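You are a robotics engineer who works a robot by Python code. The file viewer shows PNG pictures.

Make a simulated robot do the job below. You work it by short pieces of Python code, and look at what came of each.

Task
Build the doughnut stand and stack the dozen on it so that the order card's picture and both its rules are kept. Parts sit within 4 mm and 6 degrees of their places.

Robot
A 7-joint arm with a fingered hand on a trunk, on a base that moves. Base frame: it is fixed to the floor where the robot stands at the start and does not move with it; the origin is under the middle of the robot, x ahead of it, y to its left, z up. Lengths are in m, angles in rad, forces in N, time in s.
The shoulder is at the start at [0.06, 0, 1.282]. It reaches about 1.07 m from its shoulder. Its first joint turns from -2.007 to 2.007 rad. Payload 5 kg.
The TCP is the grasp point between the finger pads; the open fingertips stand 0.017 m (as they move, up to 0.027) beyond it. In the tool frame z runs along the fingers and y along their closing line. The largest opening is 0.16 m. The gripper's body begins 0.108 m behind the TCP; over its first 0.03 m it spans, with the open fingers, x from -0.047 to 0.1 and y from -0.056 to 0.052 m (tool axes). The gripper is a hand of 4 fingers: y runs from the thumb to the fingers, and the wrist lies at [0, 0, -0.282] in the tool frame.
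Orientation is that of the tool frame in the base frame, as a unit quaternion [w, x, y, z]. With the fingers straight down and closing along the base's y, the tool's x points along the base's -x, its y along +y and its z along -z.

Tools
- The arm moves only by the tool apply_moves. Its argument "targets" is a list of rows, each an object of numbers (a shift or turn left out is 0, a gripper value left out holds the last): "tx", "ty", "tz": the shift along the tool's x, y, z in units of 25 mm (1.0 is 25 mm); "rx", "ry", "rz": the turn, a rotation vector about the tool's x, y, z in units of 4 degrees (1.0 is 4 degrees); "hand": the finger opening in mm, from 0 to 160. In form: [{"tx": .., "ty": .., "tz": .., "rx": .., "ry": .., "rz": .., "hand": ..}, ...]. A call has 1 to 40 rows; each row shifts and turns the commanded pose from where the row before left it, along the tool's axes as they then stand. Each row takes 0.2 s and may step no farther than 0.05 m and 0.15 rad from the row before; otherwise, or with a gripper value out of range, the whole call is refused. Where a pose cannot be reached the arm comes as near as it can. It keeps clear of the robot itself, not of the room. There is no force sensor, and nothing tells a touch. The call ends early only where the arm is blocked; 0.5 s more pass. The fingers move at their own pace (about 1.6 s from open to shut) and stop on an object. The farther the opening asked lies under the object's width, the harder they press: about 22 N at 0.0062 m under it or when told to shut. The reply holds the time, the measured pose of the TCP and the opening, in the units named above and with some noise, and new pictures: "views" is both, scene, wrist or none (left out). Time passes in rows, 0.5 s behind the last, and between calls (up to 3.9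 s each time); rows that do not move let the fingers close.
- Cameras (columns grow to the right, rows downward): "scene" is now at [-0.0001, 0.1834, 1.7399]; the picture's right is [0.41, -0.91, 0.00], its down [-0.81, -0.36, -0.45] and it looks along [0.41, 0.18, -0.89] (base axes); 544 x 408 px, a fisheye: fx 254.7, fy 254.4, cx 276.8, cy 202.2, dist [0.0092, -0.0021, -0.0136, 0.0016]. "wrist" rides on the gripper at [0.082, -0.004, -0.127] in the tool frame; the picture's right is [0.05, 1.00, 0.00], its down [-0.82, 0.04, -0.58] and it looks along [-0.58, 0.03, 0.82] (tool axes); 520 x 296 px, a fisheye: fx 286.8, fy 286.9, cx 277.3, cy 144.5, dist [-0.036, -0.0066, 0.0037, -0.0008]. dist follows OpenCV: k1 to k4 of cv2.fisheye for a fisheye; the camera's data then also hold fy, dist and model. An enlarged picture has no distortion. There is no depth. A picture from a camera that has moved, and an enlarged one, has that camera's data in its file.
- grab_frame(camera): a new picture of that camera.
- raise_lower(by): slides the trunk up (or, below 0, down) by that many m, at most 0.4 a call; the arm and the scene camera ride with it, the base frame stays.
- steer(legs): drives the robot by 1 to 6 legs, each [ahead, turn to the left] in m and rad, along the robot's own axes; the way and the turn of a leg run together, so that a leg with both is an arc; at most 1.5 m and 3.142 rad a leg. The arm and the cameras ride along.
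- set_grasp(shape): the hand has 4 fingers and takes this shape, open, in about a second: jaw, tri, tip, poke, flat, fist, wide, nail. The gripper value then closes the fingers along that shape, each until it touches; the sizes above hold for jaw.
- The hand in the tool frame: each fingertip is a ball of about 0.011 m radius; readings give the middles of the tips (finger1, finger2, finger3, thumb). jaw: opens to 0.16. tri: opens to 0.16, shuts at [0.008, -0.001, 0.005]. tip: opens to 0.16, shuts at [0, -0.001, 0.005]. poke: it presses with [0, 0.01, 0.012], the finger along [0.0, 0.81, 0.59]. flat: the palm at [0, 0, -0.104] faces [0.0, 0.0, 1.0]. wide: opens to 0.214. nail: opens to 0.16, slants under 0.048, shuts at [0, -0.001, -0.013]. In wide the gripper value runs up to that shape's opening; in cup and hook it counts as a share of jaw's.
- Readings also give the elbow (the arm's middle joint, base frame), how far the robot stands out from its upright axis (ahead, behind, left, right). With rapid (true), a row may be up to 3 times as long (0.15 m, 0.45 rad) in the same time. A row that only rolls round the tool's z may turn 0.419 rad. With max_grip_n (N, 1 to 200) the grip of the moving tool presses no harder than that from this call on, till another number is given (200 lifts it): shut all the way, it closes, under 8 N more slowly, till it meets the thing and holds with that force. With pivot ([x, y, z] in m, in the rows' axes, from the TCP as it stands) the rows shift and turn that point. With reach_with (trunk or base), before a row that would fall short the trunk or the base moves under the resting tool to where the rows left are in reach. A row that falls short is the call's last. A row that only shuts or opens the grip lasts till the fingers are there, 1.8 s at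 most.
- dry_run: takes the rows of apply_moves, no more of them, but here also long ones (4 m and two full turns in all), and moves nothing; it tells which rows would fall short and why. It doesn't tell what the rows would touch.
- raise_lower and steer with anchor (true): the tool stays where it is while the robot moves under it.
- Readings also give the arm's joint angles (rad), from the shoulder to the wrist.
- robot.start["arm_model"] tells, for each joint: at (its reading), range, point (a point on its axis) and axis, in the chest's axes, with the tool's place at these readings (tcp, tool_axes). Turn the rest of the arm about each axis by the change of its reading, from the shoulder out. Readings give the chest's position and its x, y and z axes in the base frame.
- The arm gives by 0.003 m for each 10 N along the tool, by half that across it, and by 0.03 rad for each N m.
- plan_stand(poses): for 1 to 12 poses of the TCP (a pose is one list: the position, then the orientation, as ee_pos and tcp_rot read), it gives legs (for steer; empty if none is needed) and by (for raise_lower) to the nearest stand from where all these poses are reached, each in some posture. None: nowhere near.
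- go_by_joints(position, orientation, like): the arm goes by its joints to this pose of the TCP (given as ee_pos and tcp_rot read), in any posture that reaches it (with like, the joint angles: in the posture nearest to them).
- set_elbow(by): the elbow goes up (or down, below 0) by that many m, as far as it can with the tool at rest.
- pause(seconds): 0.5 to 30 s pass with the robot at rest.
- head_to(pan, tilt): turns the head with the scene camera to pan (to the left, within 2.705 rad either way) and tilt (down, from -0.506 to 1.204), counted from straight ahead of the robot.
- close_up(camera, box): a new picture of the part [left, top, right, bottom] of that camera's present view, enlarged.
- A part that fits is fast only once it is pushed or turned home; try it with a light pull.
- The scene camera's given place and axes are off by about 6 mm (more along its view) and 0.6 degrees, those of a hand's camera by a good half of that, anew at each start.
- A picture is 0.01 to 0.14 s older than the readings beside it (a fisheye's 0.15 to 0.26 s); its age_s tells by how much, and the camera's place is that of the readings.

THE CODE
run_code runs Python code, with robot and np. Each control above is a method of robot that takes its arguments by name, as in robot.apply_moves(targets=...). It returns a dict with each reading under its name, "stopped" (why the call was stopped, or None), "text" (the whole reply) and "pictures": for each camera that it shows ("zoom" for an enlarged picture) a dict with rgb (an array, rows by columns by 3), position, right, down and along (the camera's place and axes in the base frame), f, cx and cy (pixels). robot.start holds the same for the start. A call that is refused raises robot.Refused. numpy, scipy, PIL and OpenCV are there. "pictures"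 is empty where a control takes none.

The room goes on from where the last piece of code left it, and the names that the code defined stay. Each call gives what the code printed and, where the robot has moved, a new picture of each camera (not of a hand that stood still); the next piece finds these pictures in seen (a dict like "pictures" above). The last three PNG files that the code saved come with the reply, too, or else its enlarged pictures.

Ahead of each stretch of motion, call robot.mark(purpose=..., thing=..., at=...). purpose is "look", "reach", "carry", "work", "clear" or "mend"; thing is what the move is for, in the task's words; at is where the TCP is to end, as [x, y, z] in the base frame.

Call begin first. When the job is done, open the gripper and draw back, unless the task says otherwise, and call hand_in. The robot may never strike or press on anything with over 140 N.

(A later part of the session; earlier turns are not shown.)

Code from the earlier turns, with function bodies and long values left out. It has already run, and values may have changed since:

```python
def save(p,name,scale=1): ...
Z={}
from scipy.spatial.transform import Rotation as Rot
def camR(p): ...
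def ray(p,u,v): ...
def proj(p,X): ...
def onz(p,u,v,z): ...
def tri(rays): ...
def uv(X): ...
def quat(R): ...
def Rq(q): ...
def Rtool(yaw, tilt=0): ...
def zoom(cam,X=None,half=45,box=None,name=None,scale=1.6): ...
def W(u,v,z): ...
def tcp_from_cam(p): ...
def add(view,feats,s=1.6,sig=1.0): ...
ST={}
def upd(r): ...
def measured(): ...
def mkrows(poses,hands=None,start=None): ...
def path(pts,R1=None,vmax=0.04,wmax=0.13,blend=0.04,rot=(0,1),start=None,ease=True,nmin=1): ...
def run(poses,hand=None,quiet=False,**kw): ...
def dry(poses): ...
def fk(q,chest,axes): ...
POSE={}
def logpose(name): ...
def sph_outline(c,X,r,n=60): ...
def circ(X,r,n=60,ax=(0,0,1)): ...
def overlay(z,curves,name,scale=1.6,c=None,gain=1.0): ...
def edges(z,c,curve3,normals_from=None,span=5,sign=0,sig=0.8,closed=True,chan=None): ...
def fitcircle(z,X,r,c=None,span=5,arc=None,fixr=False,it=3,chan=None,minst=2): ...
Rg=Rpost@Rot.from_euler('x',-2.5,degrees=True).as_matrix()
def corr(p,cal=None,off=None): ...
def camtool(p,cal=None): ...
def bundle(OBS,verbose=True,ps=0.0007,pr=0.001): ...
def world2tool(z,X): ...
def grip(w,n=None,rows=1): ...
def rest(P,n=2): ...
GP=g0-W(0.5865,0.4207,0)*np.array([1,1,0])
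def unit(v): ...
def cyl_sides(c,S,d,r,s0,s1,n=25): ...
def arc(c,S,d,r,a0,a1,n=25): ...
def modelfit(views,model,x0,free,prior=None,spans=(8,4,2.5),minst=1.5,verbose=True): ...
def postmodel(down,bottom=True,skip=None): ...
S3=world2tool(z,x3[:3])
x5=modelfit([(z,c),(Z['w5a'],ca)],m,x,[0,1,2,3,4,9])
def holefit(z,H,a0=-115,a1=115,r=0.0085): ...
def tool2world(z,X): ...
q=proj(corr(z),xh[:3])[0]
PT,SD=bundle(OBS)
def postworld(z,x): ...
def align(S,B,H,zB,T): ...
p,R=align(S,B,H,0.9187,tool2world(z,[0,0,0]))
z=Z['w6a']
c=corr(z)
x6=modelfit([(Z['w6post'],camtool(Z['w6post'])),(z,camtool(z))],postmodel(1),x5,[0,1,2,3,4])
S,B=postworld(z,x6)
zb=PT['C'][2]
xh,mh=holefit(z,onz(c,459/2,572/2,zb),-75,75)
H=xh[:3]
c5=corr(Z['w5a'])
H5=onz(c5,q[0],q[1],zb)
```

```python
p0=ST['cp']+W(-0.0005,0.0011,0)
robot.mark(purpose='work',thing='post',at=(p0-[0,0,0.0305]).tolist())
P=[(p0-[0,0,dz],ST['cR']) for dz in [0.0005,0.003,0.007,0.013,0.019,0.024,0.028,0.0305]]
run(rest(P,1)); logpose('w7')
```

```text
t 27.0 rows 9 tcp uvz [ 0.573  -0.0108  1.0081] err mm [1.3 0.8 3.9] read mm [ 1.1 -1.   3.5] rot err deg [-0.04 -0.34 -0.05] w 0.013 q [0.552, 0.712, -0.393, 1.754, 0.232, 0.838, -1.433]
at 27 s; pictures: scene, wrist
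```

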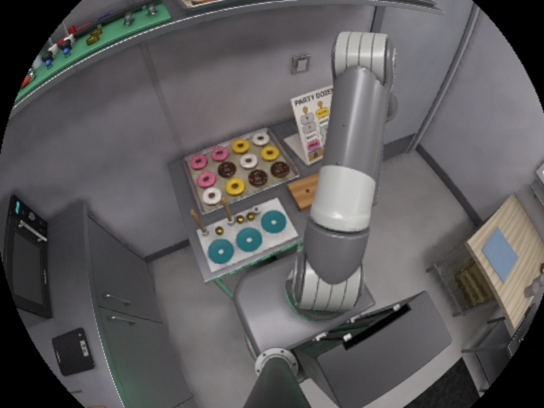

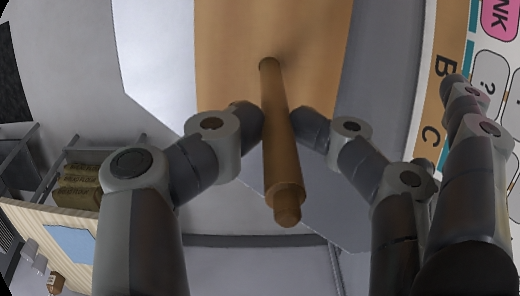

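```python
Z['w7post']=zoom('wrist',box=[190,20,370,260],name='w7post',scale=2)
z=Z['w7post']
x7=modelfit([(z,camtool(z))],postmodel(1,False),x6,[0,1,2,3,4],spans=(14,6,3)); print(x7)
S,B=postworld(z,x7); print('S',uv(S),'B',uv(B),'tilt deg',np.degrees(uv(unit(S-B))[:2]),'tcp',uv(tool2world(z,[0,0,0])),'cmd',uv(ST['cp']),ST['tips'])
```

```text
n 172 median px 0.14 sd [0.14 0.02 0.13 2.6  0.52]
[-0.001   0.0031 -0.0469  0.0095 -0.0624  0.008   0.005   0.012   0.0036  0.1624  0.0099]
S [ 0.5734 -0.0114  1.0551] B [ 0.5727 -0.0113  0.8927] tilt deg [ 0.2489 -0.0202] tcp [ 0.573  -0.0108  1.0081] cmd [ 0.5717 -0.0116  1.0042] [[ 0.0298  0.1008  0.0031]
 [ 0.0002  0.0141  0.0059]
 [-0.0299  0.0962  0.0034]
 [-0.0002 -0.0178  0.0033]]
at 27 s; pictures: w7post.png
```

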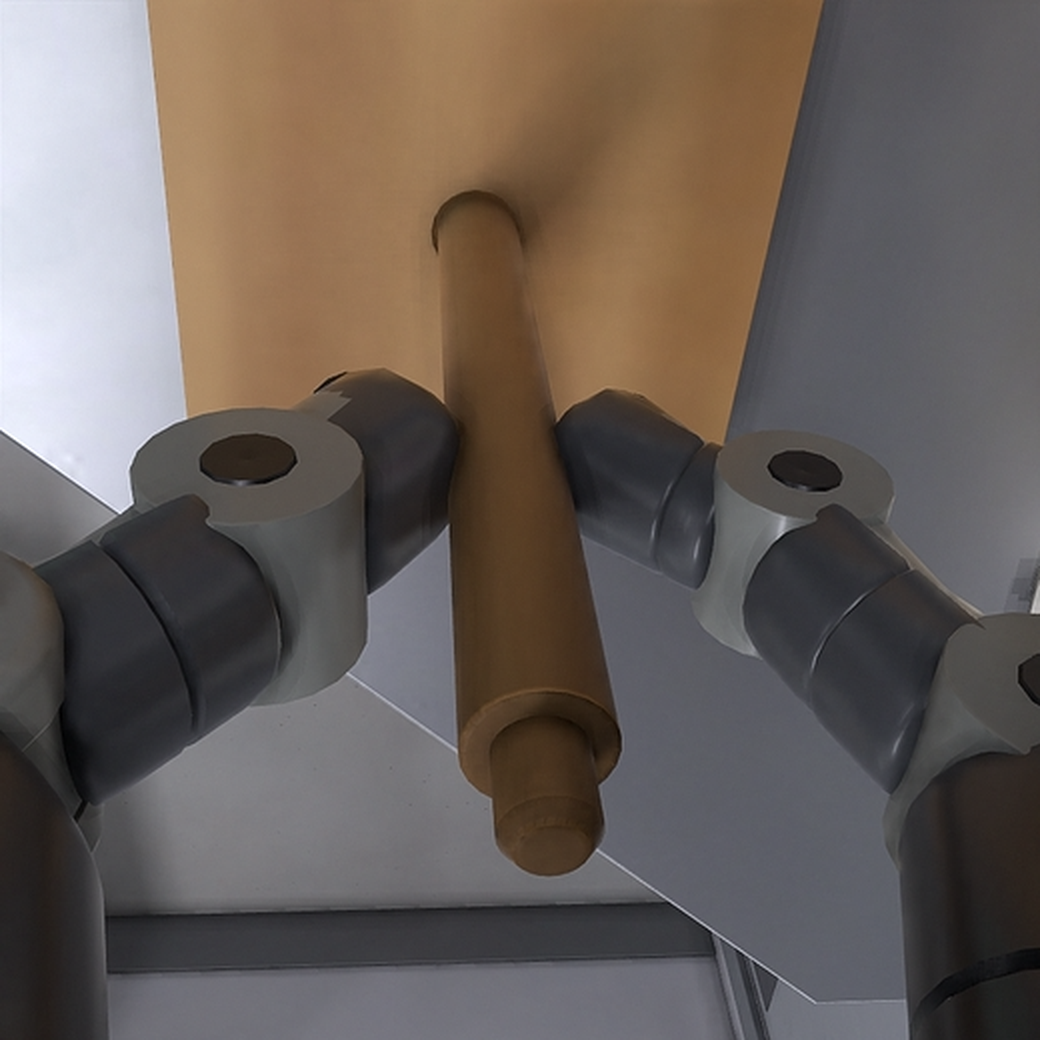

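```python
robot.mark(purpose='clear',thing='post',at=(ST['cp']+[0,0,0.11]).tolist())
p0=ST['cp']+[0,0,0.003]; R_=ST['cR']
run([(p0,R_),(p0,R_)],hand=[None,38],quiet=True)
tgt=np.array([PT['p2'][0],PT['p2'][1],0])+GP+W(0,0.0003,0)
robot.mark(purpose='reach',thing='post',at=tgt.tolist())
P=path([[p0[0],p0[1],1.135],[tgt[0],tgt[1],1.135],tgt],Rg,vmax=0.045,blend=0.04,rot=(0.2,0.8))
run(rest(P,1)); logpose('w8')
```

```text
t 33.8 rows 24 tcp uvz [0.5866 0.5249 1.0108] err mm [-0.2 -0.2  0.7] read mm [ 0.5  0.1 -0.9] rot err deg [ 0.11  0.13 -0.03] w 0.0385 q [-0.424, 0.387, -0.143, 2.299, -0.01, 0.485, 0.045]
at 34 s; pictures: scene, wrist
```

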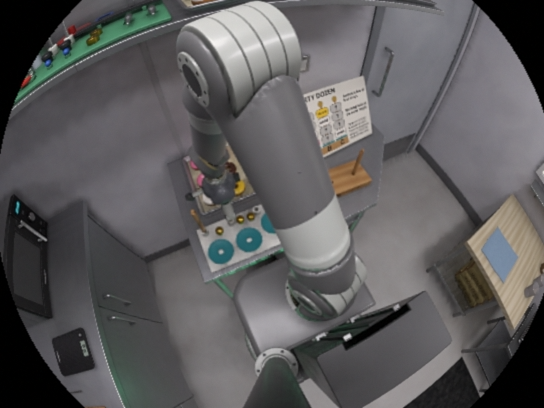

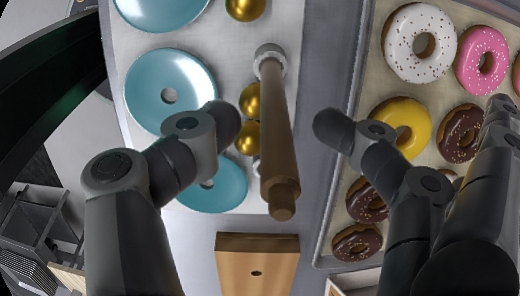

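```python
Z['w8post']=zoom('wrist',box=[190,20,370,260],name='w8post',scale=2)
z=Z['w8post']
x=x5.copy(); x[:3]=S3; x[3:5]=[0,-0.043]
x8=modelfit([(z,camtool(z))],postmodel(1,False),x,[0,1,2,3,4],spans=(14,6,3)); print(x8)
print('at pinch',x8[:3]+np.array([x8[3],x8[4],1])*(0.0046-x8[2]),ST['tips'])
```

```text
n 171 median px 0.11 sd [0.15 0.02 0.15 2.43 0.42]
[-0.0007  0.0013 -0.0442  0.0061 -0.045   0.008   0.005   0.012   0.0036  0.1624  0.0099]
at pinch [-0.0004 -0.0009  0.0046] [[ 0.0301  0.1236 -0.0156]
 [ 0.0004  0.0288  0.0056]
 [-0.0298  0.1248 -0.0152]
 [ 0.0004 -0.0312  0.0041]]
at 34 s; pictures: w8post.png
```

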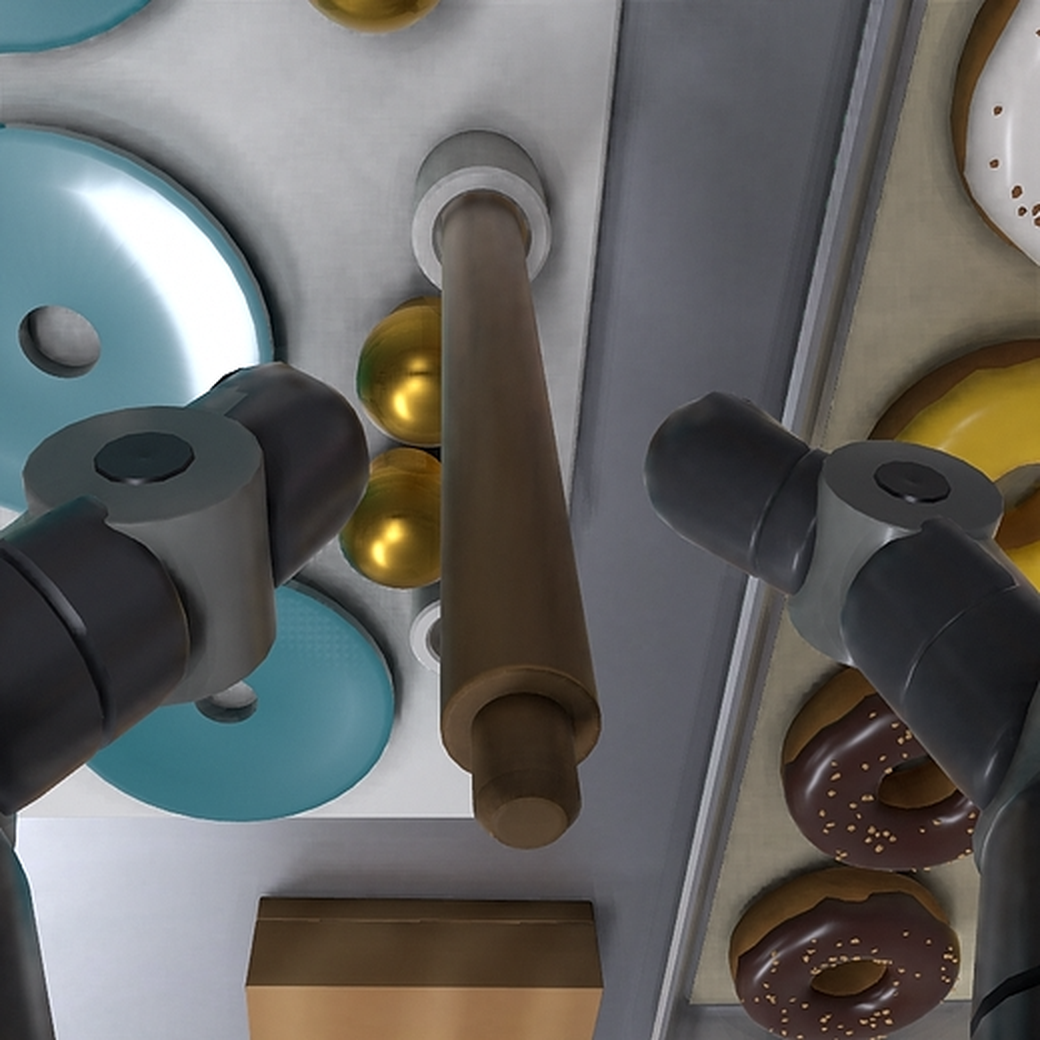

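```python
Z['w8s']=zoom('wrist',box=[115,35,230,150]); Z['w8board']=zoom('wrist',box=[205,215,310,296]); Z['w8tray']=zoom('wrist',box=[370,0,520,130])
Z['s8board']=zoom('scene',X=PT['C']+[0,0,0.07],name='s8board')
Rins=POSE['w7']['cmd'][1]; dins=POSE['w7']['cmd'][0]-np.array([*PT['C'][:2],0]); print(dins)
grip(0,15)
g0=ST['cp'].copy()
hov=np.array([*PT['B'][:2],0])+dins; hov[2]=1.039
robot.mark(purpose='carry',thing='post',at=[hov[0],hov[1],1.006])
P=path([g0+[0,0,0.066],hov+[0,0,0.03],hov],Rins,vmax=0.036,blend=[0.026,0.026],rot=(0.2,0.8))
print(np.array([uv(p) for p,R in P])[:7])
run(rest(P)); logpose('w9')
```

```text
[0.0004 0.0007 1.0042]
t 35.7 w 0.0132 tips [[0.0004, 0.016, 0.0057], [0.0007, -0.0168, 0.0046]] read mm [ 0.5  0.5 -1.1]
[[0.5868 0.525  1.0138]
 [0.5868 0.525  1.025 ]
 [0.5868 0.525  1.0436]
 [0.5866 0.5195 1.0684]
 [0.5857 0.4883 1.0755]
 [0.5847 0.453  1.0749]
 [0.5837 0.4177 1.0743]]
t 40.1 rows 21 tcp uvz [0.5741 0.0977 1.0386] err mm [-0.6 -0.6 -0.4] read mm [-0.4  0.3 -1.3] rot err deg [ 0.04 -0.01  0.32] w 0.013 q [0.442, 0.497, -0.309, 2.012, 0.119, 0.731, -1.166]
at 40 s; pictures: scene, wrist, s8board.png
```

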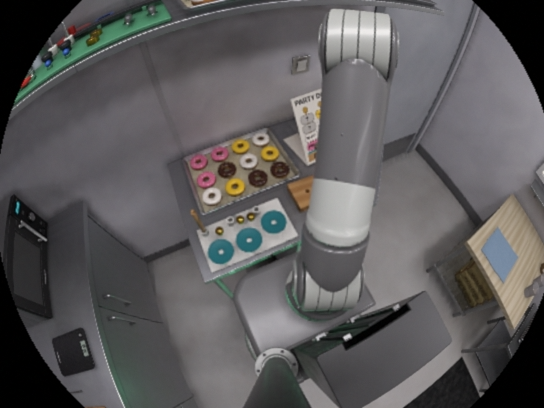

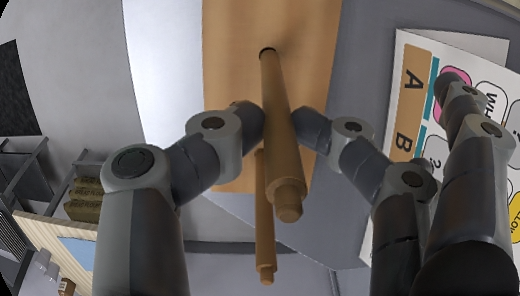

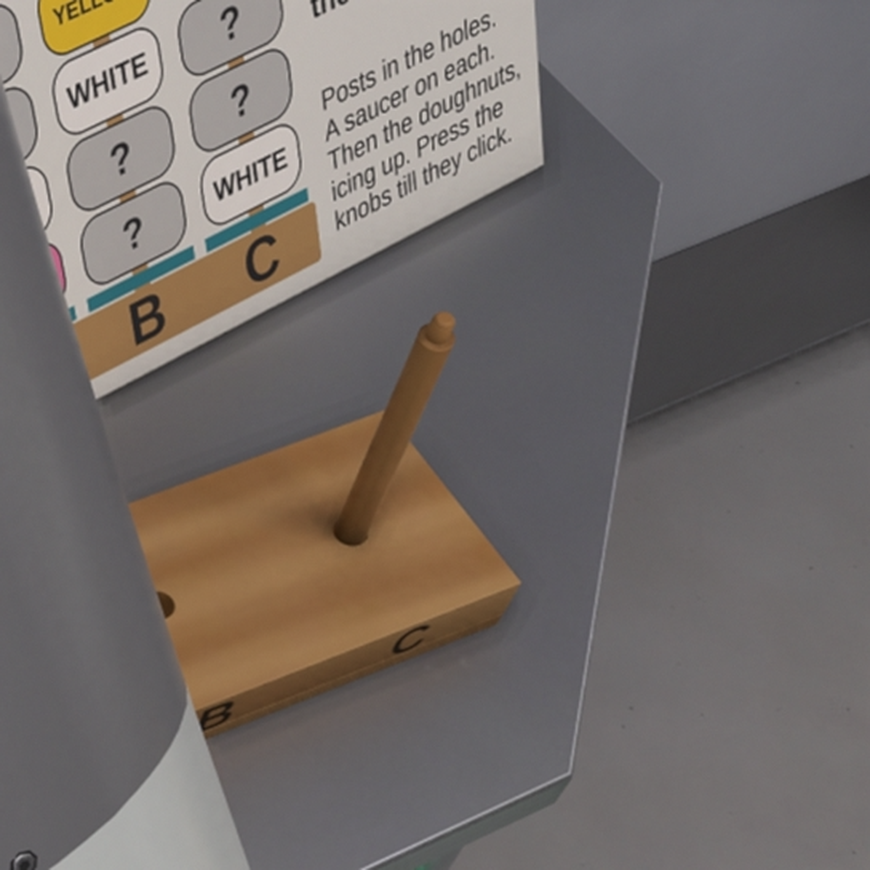

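```python
def postcheck(tag,hole,x0):
    Z[tag+'a']=za=zoom('wrist',box=[230,10,320,100]); Z[tag+'post']=zp=zoom('wrist',box=[190,20,370,260],name='post',scale=1.5)
    x=modelfit([(zp,camtool(zp)),(za,camtool(za))],postmodel(1),x0,[0,1,2,3,4],spans=(12,5,2.5)); print(x)
    S,B=postworld(za,x); T=tool2world(za,[0,0,0])
    xh,mh=holefit(za,PT[hole],-75,75); H=xh[:3]
    print('S',uv(S),'B',uv(B),'tilt',np.degrees(uv(unit(S-B))[:2]),'H',uv(H),xh[3],'H-B mm',1000*uv(H-B),'tcp',uv(T),'cmd',uv(ST['cp']))
    c=corr(za); overlay(za,mh(xh,c,0)+[arc(c,B,unit(B-S),0.008,-90,90)],'o1',scale=1.6,gain=1.3)
    return x,S,B,H,T
x9,S,B,H,T=postcheck('w9','B',x6)
```

```text
n 281 median px 0.16 sd [0.13 0.02 0.12 0.6  0.18]
[ 0.0004  0.0035 -0.0459  0.0003 -0.0602  0.008   0.005   0.012   0.0036  0.1624  0.0099]
n 40 median px 0.26 sd [0.04 0.1  0.09]
S [0.5751 0.0982 1.0846] B [0.5745 0.0978 0.9222] tilt [0.1983 0.1589] H [0.5737 0.0974 0.9151] 0.008529024070375955 H-B mm [-0.7665 -0.3199 -7.1486] tcp [0.5741 0.0977 1.0386] cmd [0.5747 0.0983 1.039 ]
at 40 s; pictures: post.png, o1.png
```

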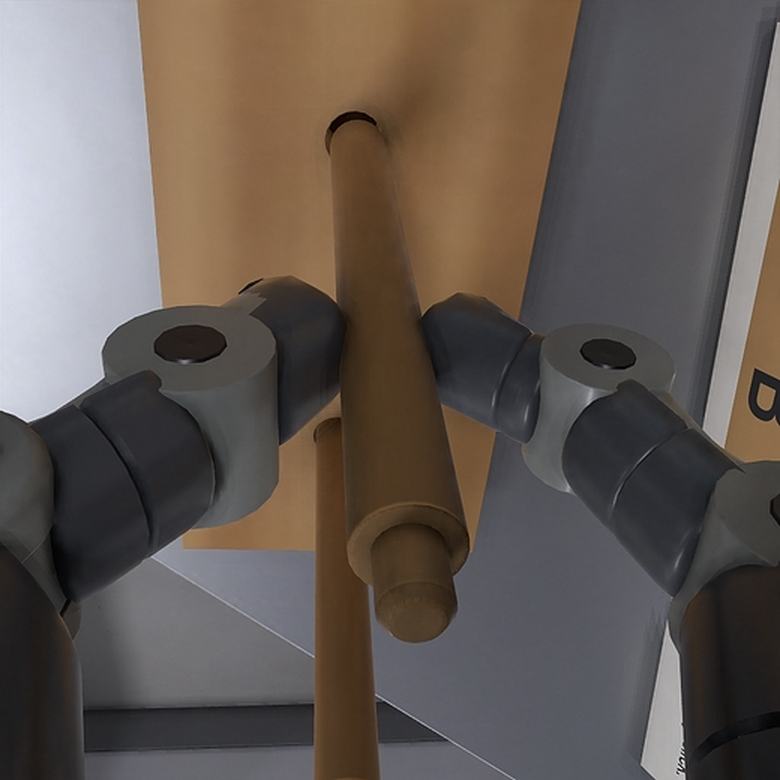

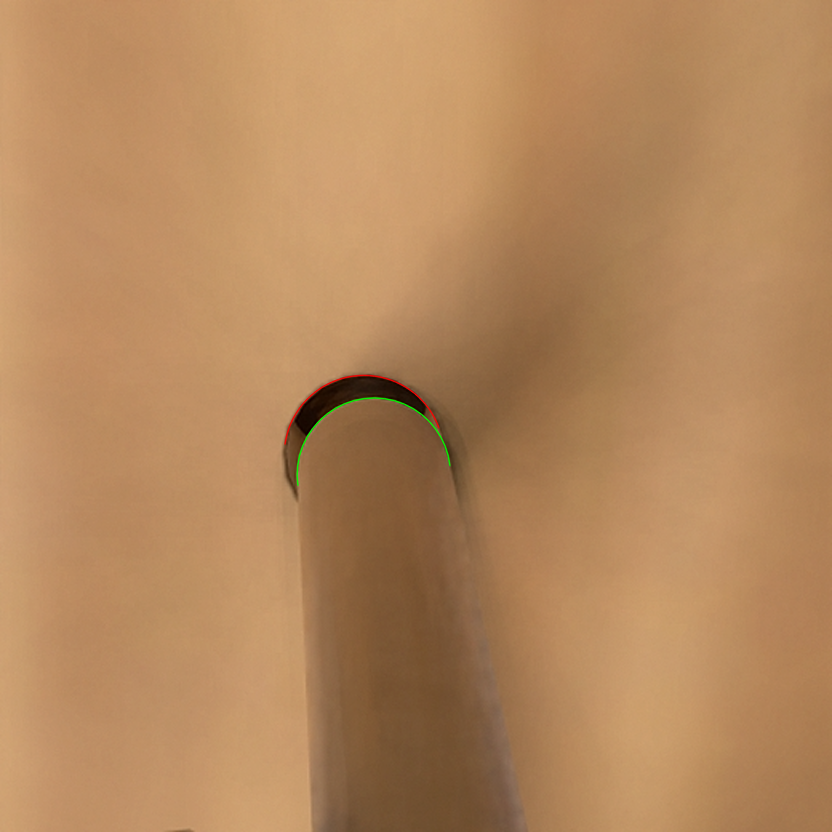

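```python
def insert(B,H,over=0.002):
    d=H-B; p0=ST['cp']+[d[0],d[1],0]; D=B[2]-0.8927+over
    robot.mark(purpose='work',thing='post',at=(p0-[0,0,D]).tolist())
    return run(rest([(p0-[0,0,D*f],ST['cR']) for f in [0.05,0.15,0.28,0.46,0.66,0.83,0.94,1]],1))
def seated(x0):
    z=zoom('wrist',box=[190,20,370,260],name='post',scale=1.5)
    x=modelfit([(z,camtool(z))],postmodel(1,False),x0,[0,1,2,3,4],spans=(14,6,3)); print(x)
    S,B=postworld(z,x); print('S',uv(S),'B',uv(B),'tilt deg',np.degrees(uv(unit(S-B))[:2]))
insert(B,H); logpose('w10'); seated(x9)
```

```text
t 42.2 rows 9 tcp uvz [0.5744 0.0966 1.0083] err mm [ 0.5 -1.4  0.8] read mm [-1.4 -1.4  1.1] rot err deg [-0.01 -0.13  0.21] w 0.013 q [0.469, 0.555, -0.278, 2.018, 0.171, 0.656, -1.175]
n 172 median px 0.17 sd [0.15 0.02 0.14 2.72 0.48]
[-0.0001  0.0035 -0.0463  0.0086 -0.0572  0.008   0.005   0.012   0.0036  0.1624  0.0099]
S [0.5752 0.0968 1.0547] B [0.5753 0.0973 0.8923] tilt deg [-0.0295 -0.1884]
at 42 s; pictures: scene, wrist, post.png
```

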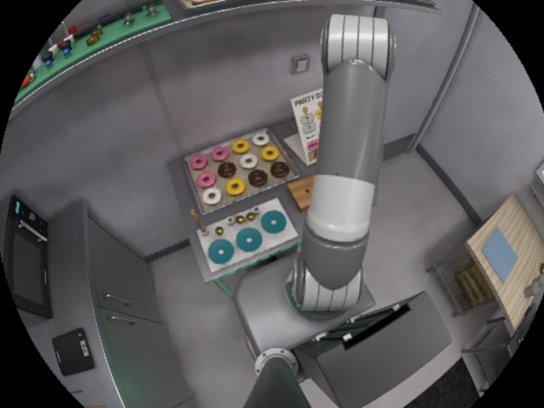

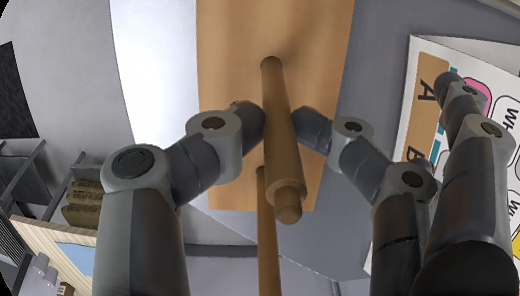

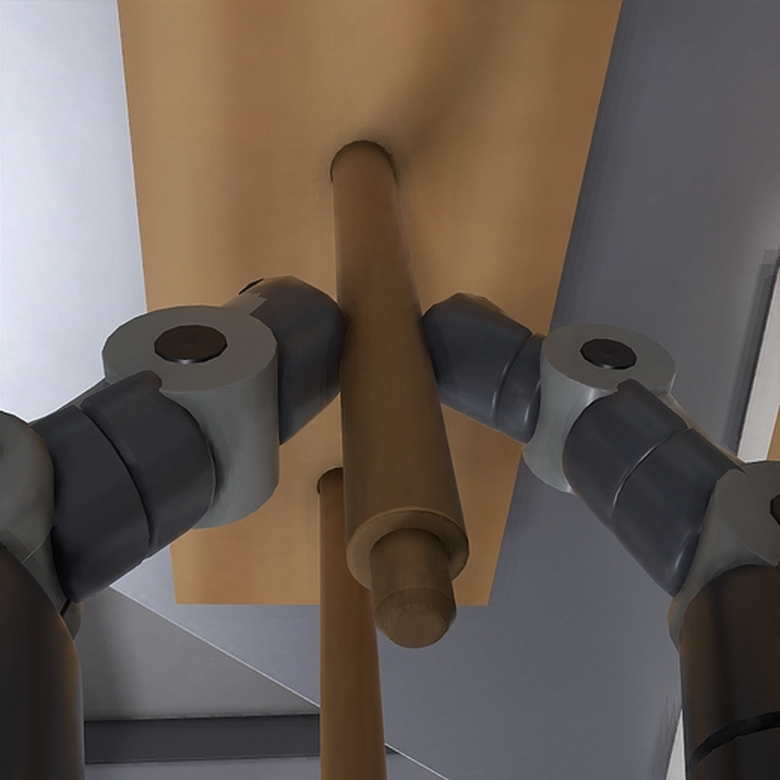

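```python
robot.mark(purpose='clear',thing='post',at=(ST['cp']+[0,0,0.11]).tolist())
p0=ST['cp']+[0,0,0.001]; R_=ST['cR']
run([(p0,R_)],hand=[38],quiet=True)
tgt=np.array([PT['p1'][0],PT['p1'][1],0])+GP+W(0,0.0003,0)
robot.mark(purpose='reach',thing='post',at=tgt.tolist())
P=path([[p0[0],p0[1],1.135],[tgt[0],tgt[1],1.135],tgt],Rg,vmax=0.045,blend=0.04,rot=(0.2,0.8))
run(rest(P,1)); logpose('w11')
Z['w11post']=z=zoom('wrist',box=[190,20,370,260],name='post',scale=1.5)
x11=modelfit([(z,camtool(z))],postmodel(1,False),x8,[0,1,2,3,4],spans=(14,6,3)); print(x11)
print('at pinch',x11[:3]+np.array([x11[3],x11[4],1])*(0.0046-x11[2]))
Z['w11s']=zoom('wrist',box=[110,30,240,160],name='w11s')
Z['s11board']=zoom('scene',X=PT['B']+[0,0,0.07],name='s11board')
```

```text
t 48.2 rows 24 tcp uvz [0.5865 0.6297 1.0091] err mm [ 0.4  0.3 -1. ] read mm [-1.3  0.2 -1.2] rot err deg [0.   0.1  0.21] w 0.0393 q [-0.489, 0.45, 0.045, 2.182, -0.227, 0.548, 0.449]
n 172 median px 0.18 sd [0.16 0.02 0.15 2.45 0.52]
[ 0.001   0.003  -0.0454  0.0061 -0.0448  0.008   0.005   0.012   0.0036  0.1624  0.0099]
at pinch [0.0013 0.0008 0.0046]
at 48 s; pictures: scene, wrist, post.png, w11s.png, s11board.png
```

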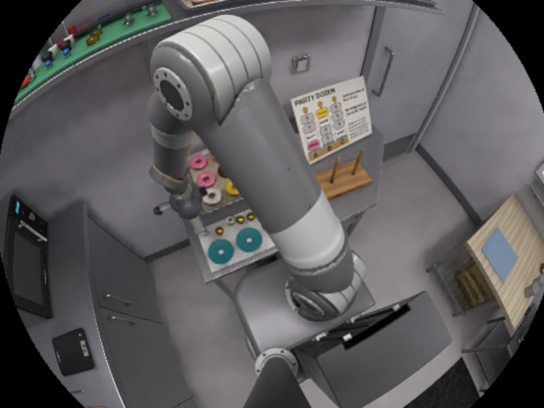

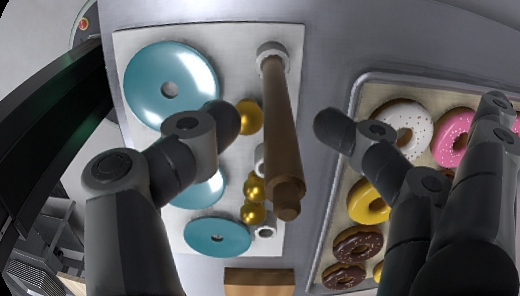

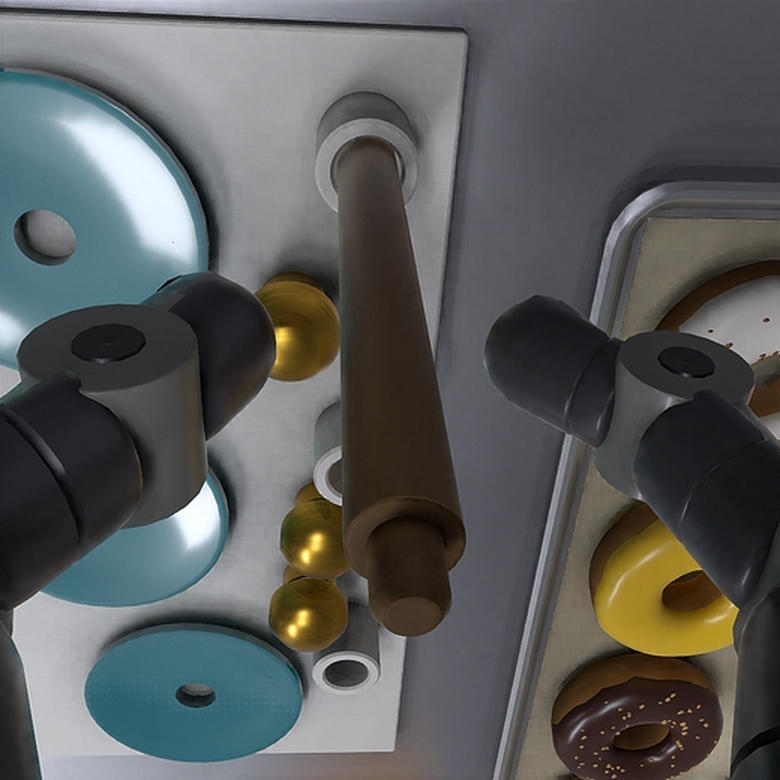

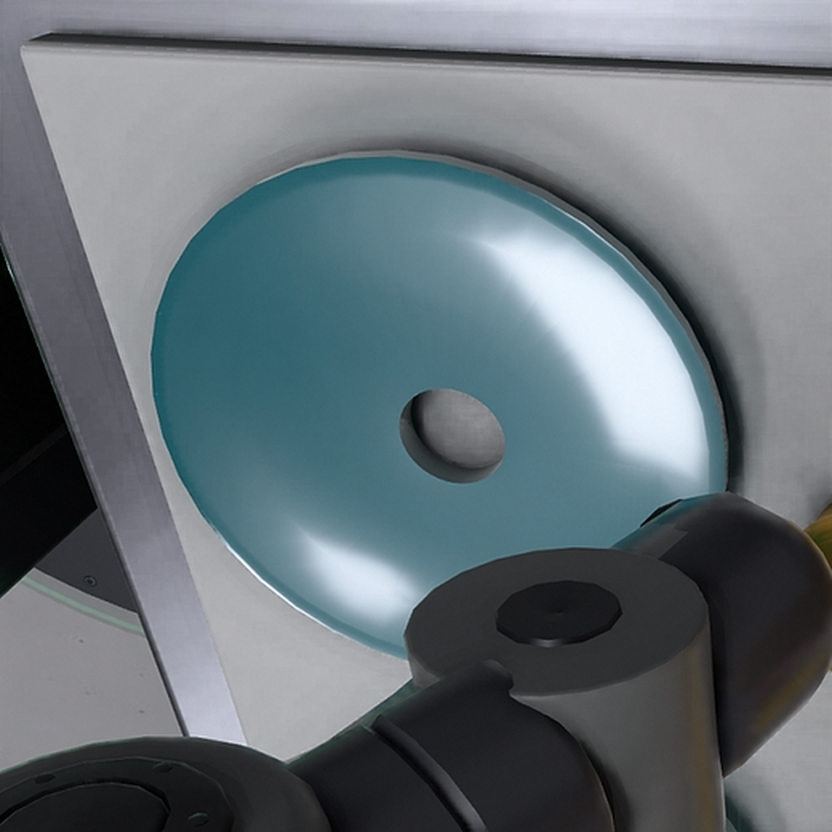

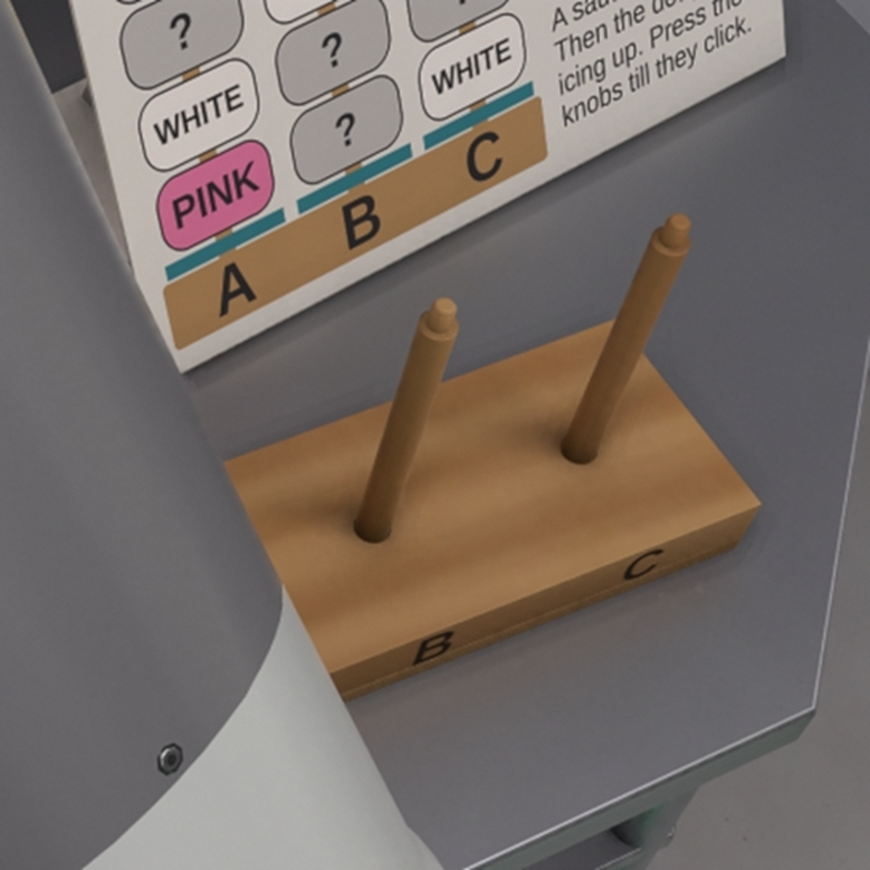

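```python
Z['w11s3']=zoom('wrist',box=[175,195,285,275]); Z['w11k']=zoom('wrist',box=[225,165,305,245])
p=ST['cp']+ST['cR']@np.array([0.0014,0.0016,0])
r=run([(p,ST['cR']),(p,ST['cR'])],hand=[None,0],max_grip_n=15)
g0=ST['cp'].copy()
hov=np.array([*PT['A'][:2],0])+dins+W(-0.0004,-0.0002,0); hov[2]=1.039
robot.mark(purpose='carry',thing='post',at=[hov[0],hov[1],1.007])
P=path([g0+[0,0,0.066],hov+[0,0,0.03],hov],Rins,vmax=0.036,blend=[0.026,0.026],rot=(0.2,0.8))
run(rest(P)); logpose('w12')
x12,S,B,H,T=postcheck('w12','A',x9)
```

```text
t 50.1 rows 2 tcp uvz [0.5871 0.63   1.009 ] err mm [-0.5 -0.8 -1.2] read mm [-0.5 -1.2 -2.8] rot err deg [-0.05  0.08  0.14] w 0.016 q [-0.49, 0.454, 0.045, 2.175, -0.229, 0.552, 0.449]
t 54.4 rows 21 tcp uvz [0.5765 0.208  1.0362] err mm [-1.1 -0.  -2.8] read mm [-0.6 -0.2 -2.5] rot err deg [ 0.2  -0.07  0.08] w 0.015 q [0.382, 0.374, -0.131, 2.21, -0.005, 0.597, -0.805]
n 283 median px 0.43 sd [0.15 0.02 0.14 0.72 0.22]
[-0.0002  0.0025 -0.0469  0.0131 -0.0526  0.008   0.005   0.012   0.0036  0.1624  0.0099]
n 40 median px 0.22 sd [0.04 0.09 0.08]
S [0.5765 0.208  1.0831] B [0.5767 0.2094 0.9208] tilt [-0.0749 -0.4953] H [0.5767 0.2071 0.915 ] 0.008524560861387809 H-B mm [-0.0501 -2.262  -5.7412] tcp [0.5765 0.208  1.0362] cmd [0.5776 0.208  1.039 ]
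at 54 s; pictures: scene, wrist, post.png, o1.png
```

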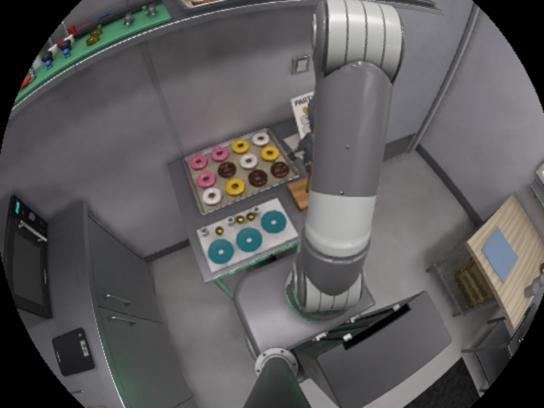

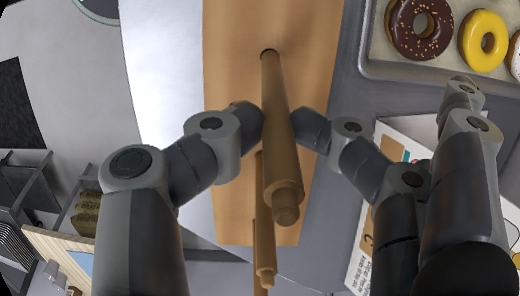

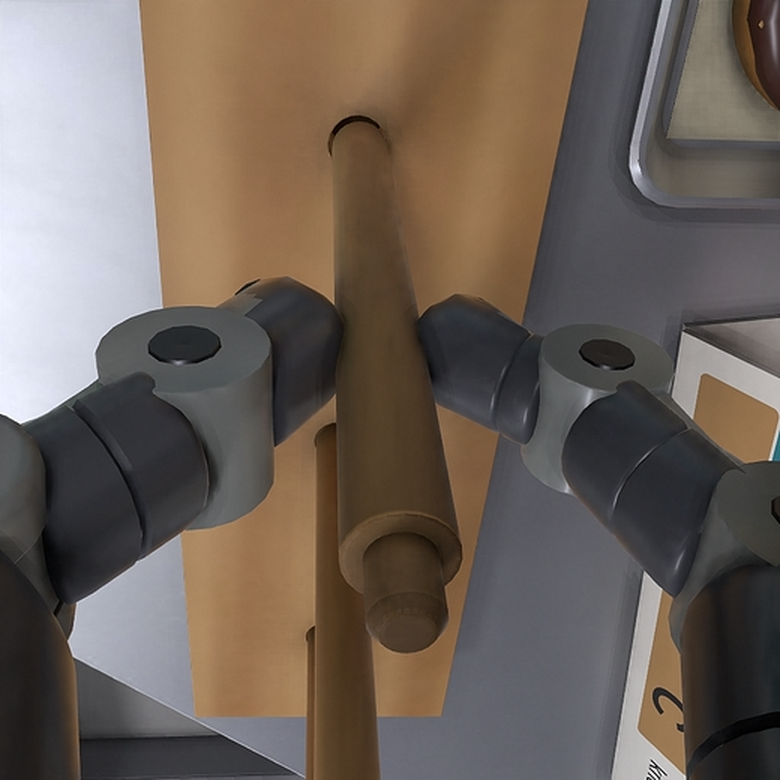

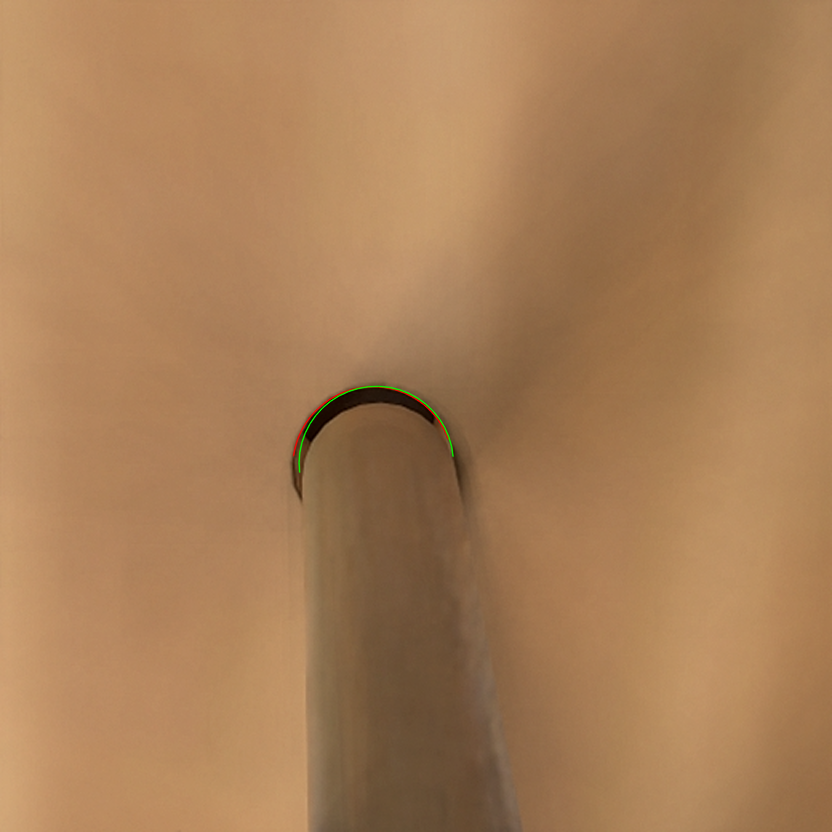

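```python
za,zp=Z['w12a'],Z['w12post']
x=x12.copy(); x[3]=0.0
x12=modelfit([(zp,camtool(zp)),(za,camtool(za))],postmodel(1),x,[0,1,2,3,4],spans=(5,3,2)); print(x12)
S,B=postworld(za,x12); print('B',uv(B),'tilt',np.degrees(uv(unit(S-B))[:2]),'H-B',1000*uv(H-B))
c=corr(za); overlay(za,[arc(c,H,np.array([0,0,1.]),0.0086,-90,90),arc(c,B,unit(B-S),0.008,-90,90)],'o1',scale=1.6,gain=1.3)
print(ST['r']['text'])
```

```text
n 281 median px 0.19 sd [0.13 0.02 0.12 0.61 0.18]
[-0.0001  0.0025 -0.0471  0.0022 -0.05    0.008   0.005   0.012   0.0036  0.1624  0.0099]
B [0.5771 0.2078 0.9209] tilt [-0.224   0.1286] H-B [-0.4329 -0.6287 -5.9365]
time_s: 54.4
ee_pos: [0.4909, 0.3676, 1.0365]
tcp_rot: [0.018, 0.594, 0.804, 0.022]
grip_width: 0.015
shape: tip
fingertips: [[0.0301, 0.1032, 0.0023], [-0.0005, 0.0149, 0.0055], [-0.0294, 0.0997, 0.0032], [-0.0002, -0.0188, 0.0034]]
joint angles: [0.382, 0.374, -0.131, 2.21, -0.005, 0.597, -0.805]
elbow: [0.2423, 0.4348, 1.6289]
joints allow a turn about the tool's z of: [5.585, -2.967]
trunk travel left (down, up): [-0.891, 0.099]
robot x, y, heading: [0.0088, 0.441, 0.274]
stands out: [0.561, 0.302, 0.345, 0.345]
chest position: [0.0083, 0.443, 1.2839]
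chest axes: [[0.9623, 0.2721, -0.0001], [-0.2721, 0.9623, 0.0], [0.0001, 0.0, 1.0]]
head pan, tilt: [-0.421, 1.031]
at 54 s; pictures: o1.png
```

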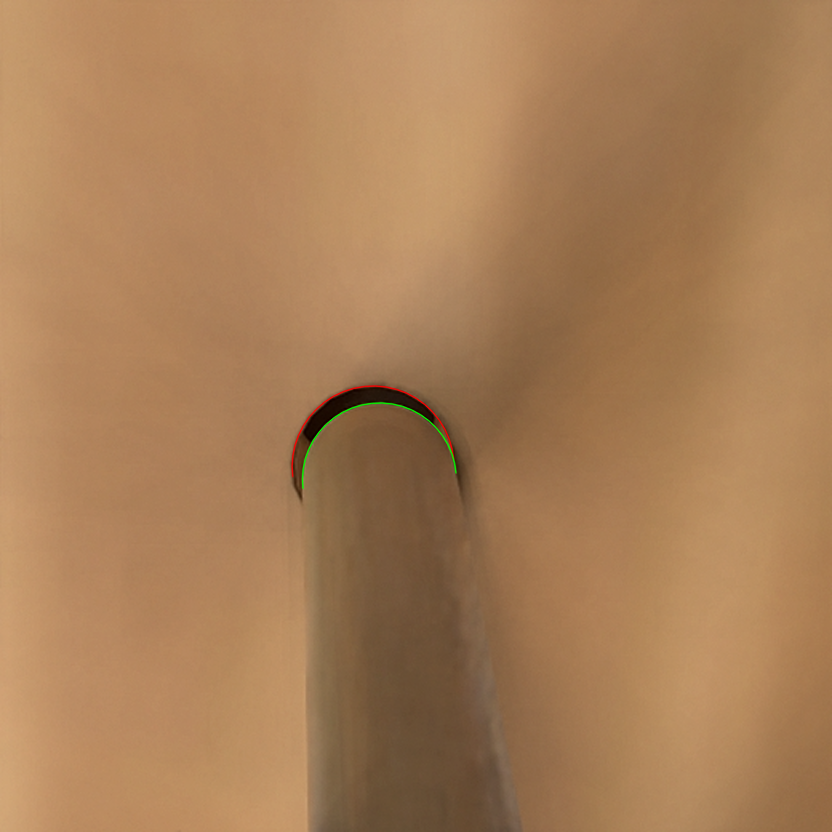

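```python
ST['cp']=ST['cp']+W(-0.0005,0,-0.0018)  # bookkeeping only: my copy of the commanded pose had drifted
insert(B,H); logpose('w13'); seated(x12)
```

```text
t 56.5 rows 9 tcp uvz [0.5772 0.2078 1.0086] err mm [0.6 0.4 1.7] read mm [0.8 1.5 0.4] rot err deg [ 0.09 -0.03 -0.01] w 0.015 q [0.401, 0.438, -0.113, 2.215, 0.037, 0.517, -0.805]
n 172 median px 0.22 sd [0.15 0.02 0.14 2.94 0.46]
[-0.0001  0.0025 -0.0471 -0.0013 -0.0498  0.008   0.005   0.012   0.0036  0.1624  0.0099]
S [0.5771 0.2079 1.0558] B [0.5781 0.207  0.8934] tilt deg [-0.3411  0.2905]
at 57 s; pictures: scene, wrist, post.png
```

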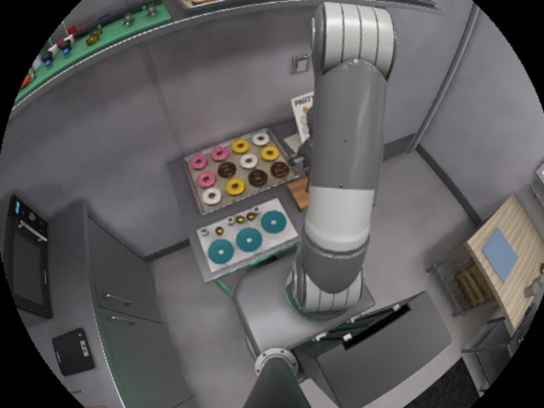

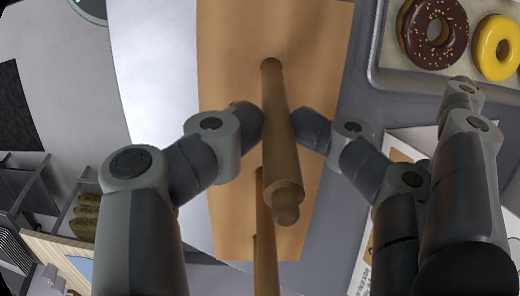

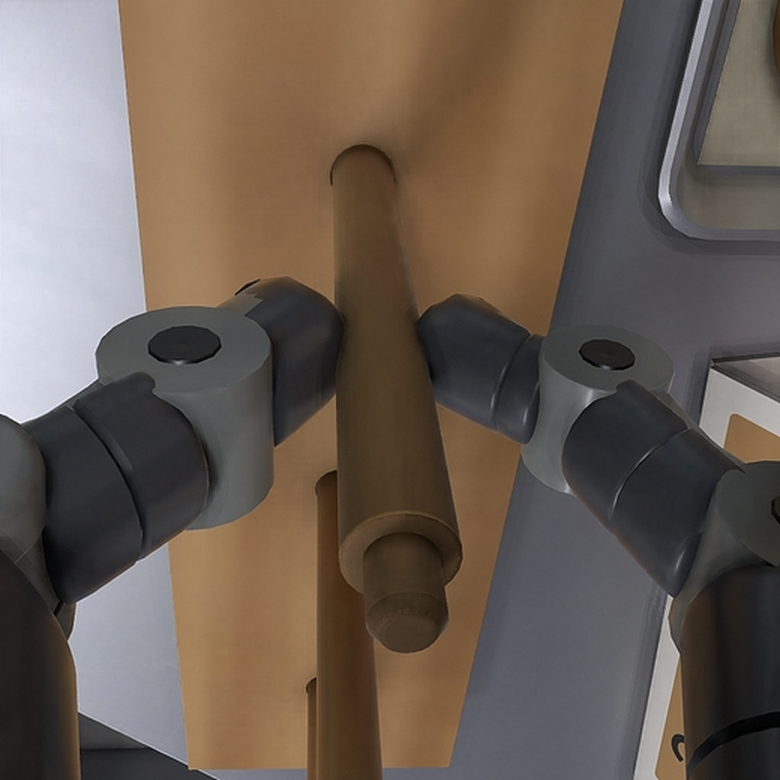

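```python
for k in list(Z):
    for t in ['w8','w11']:
        if k.startswith(t): Z[k]['pose']=t
save(Z['w11s3'],'a.png',1.8); save(Z['w11k'],'b.png',1.8); save(Z['w8s'],'c.png',1.6)
```

```text
at 57 s; pictures: a.png, b.png, c.png
```

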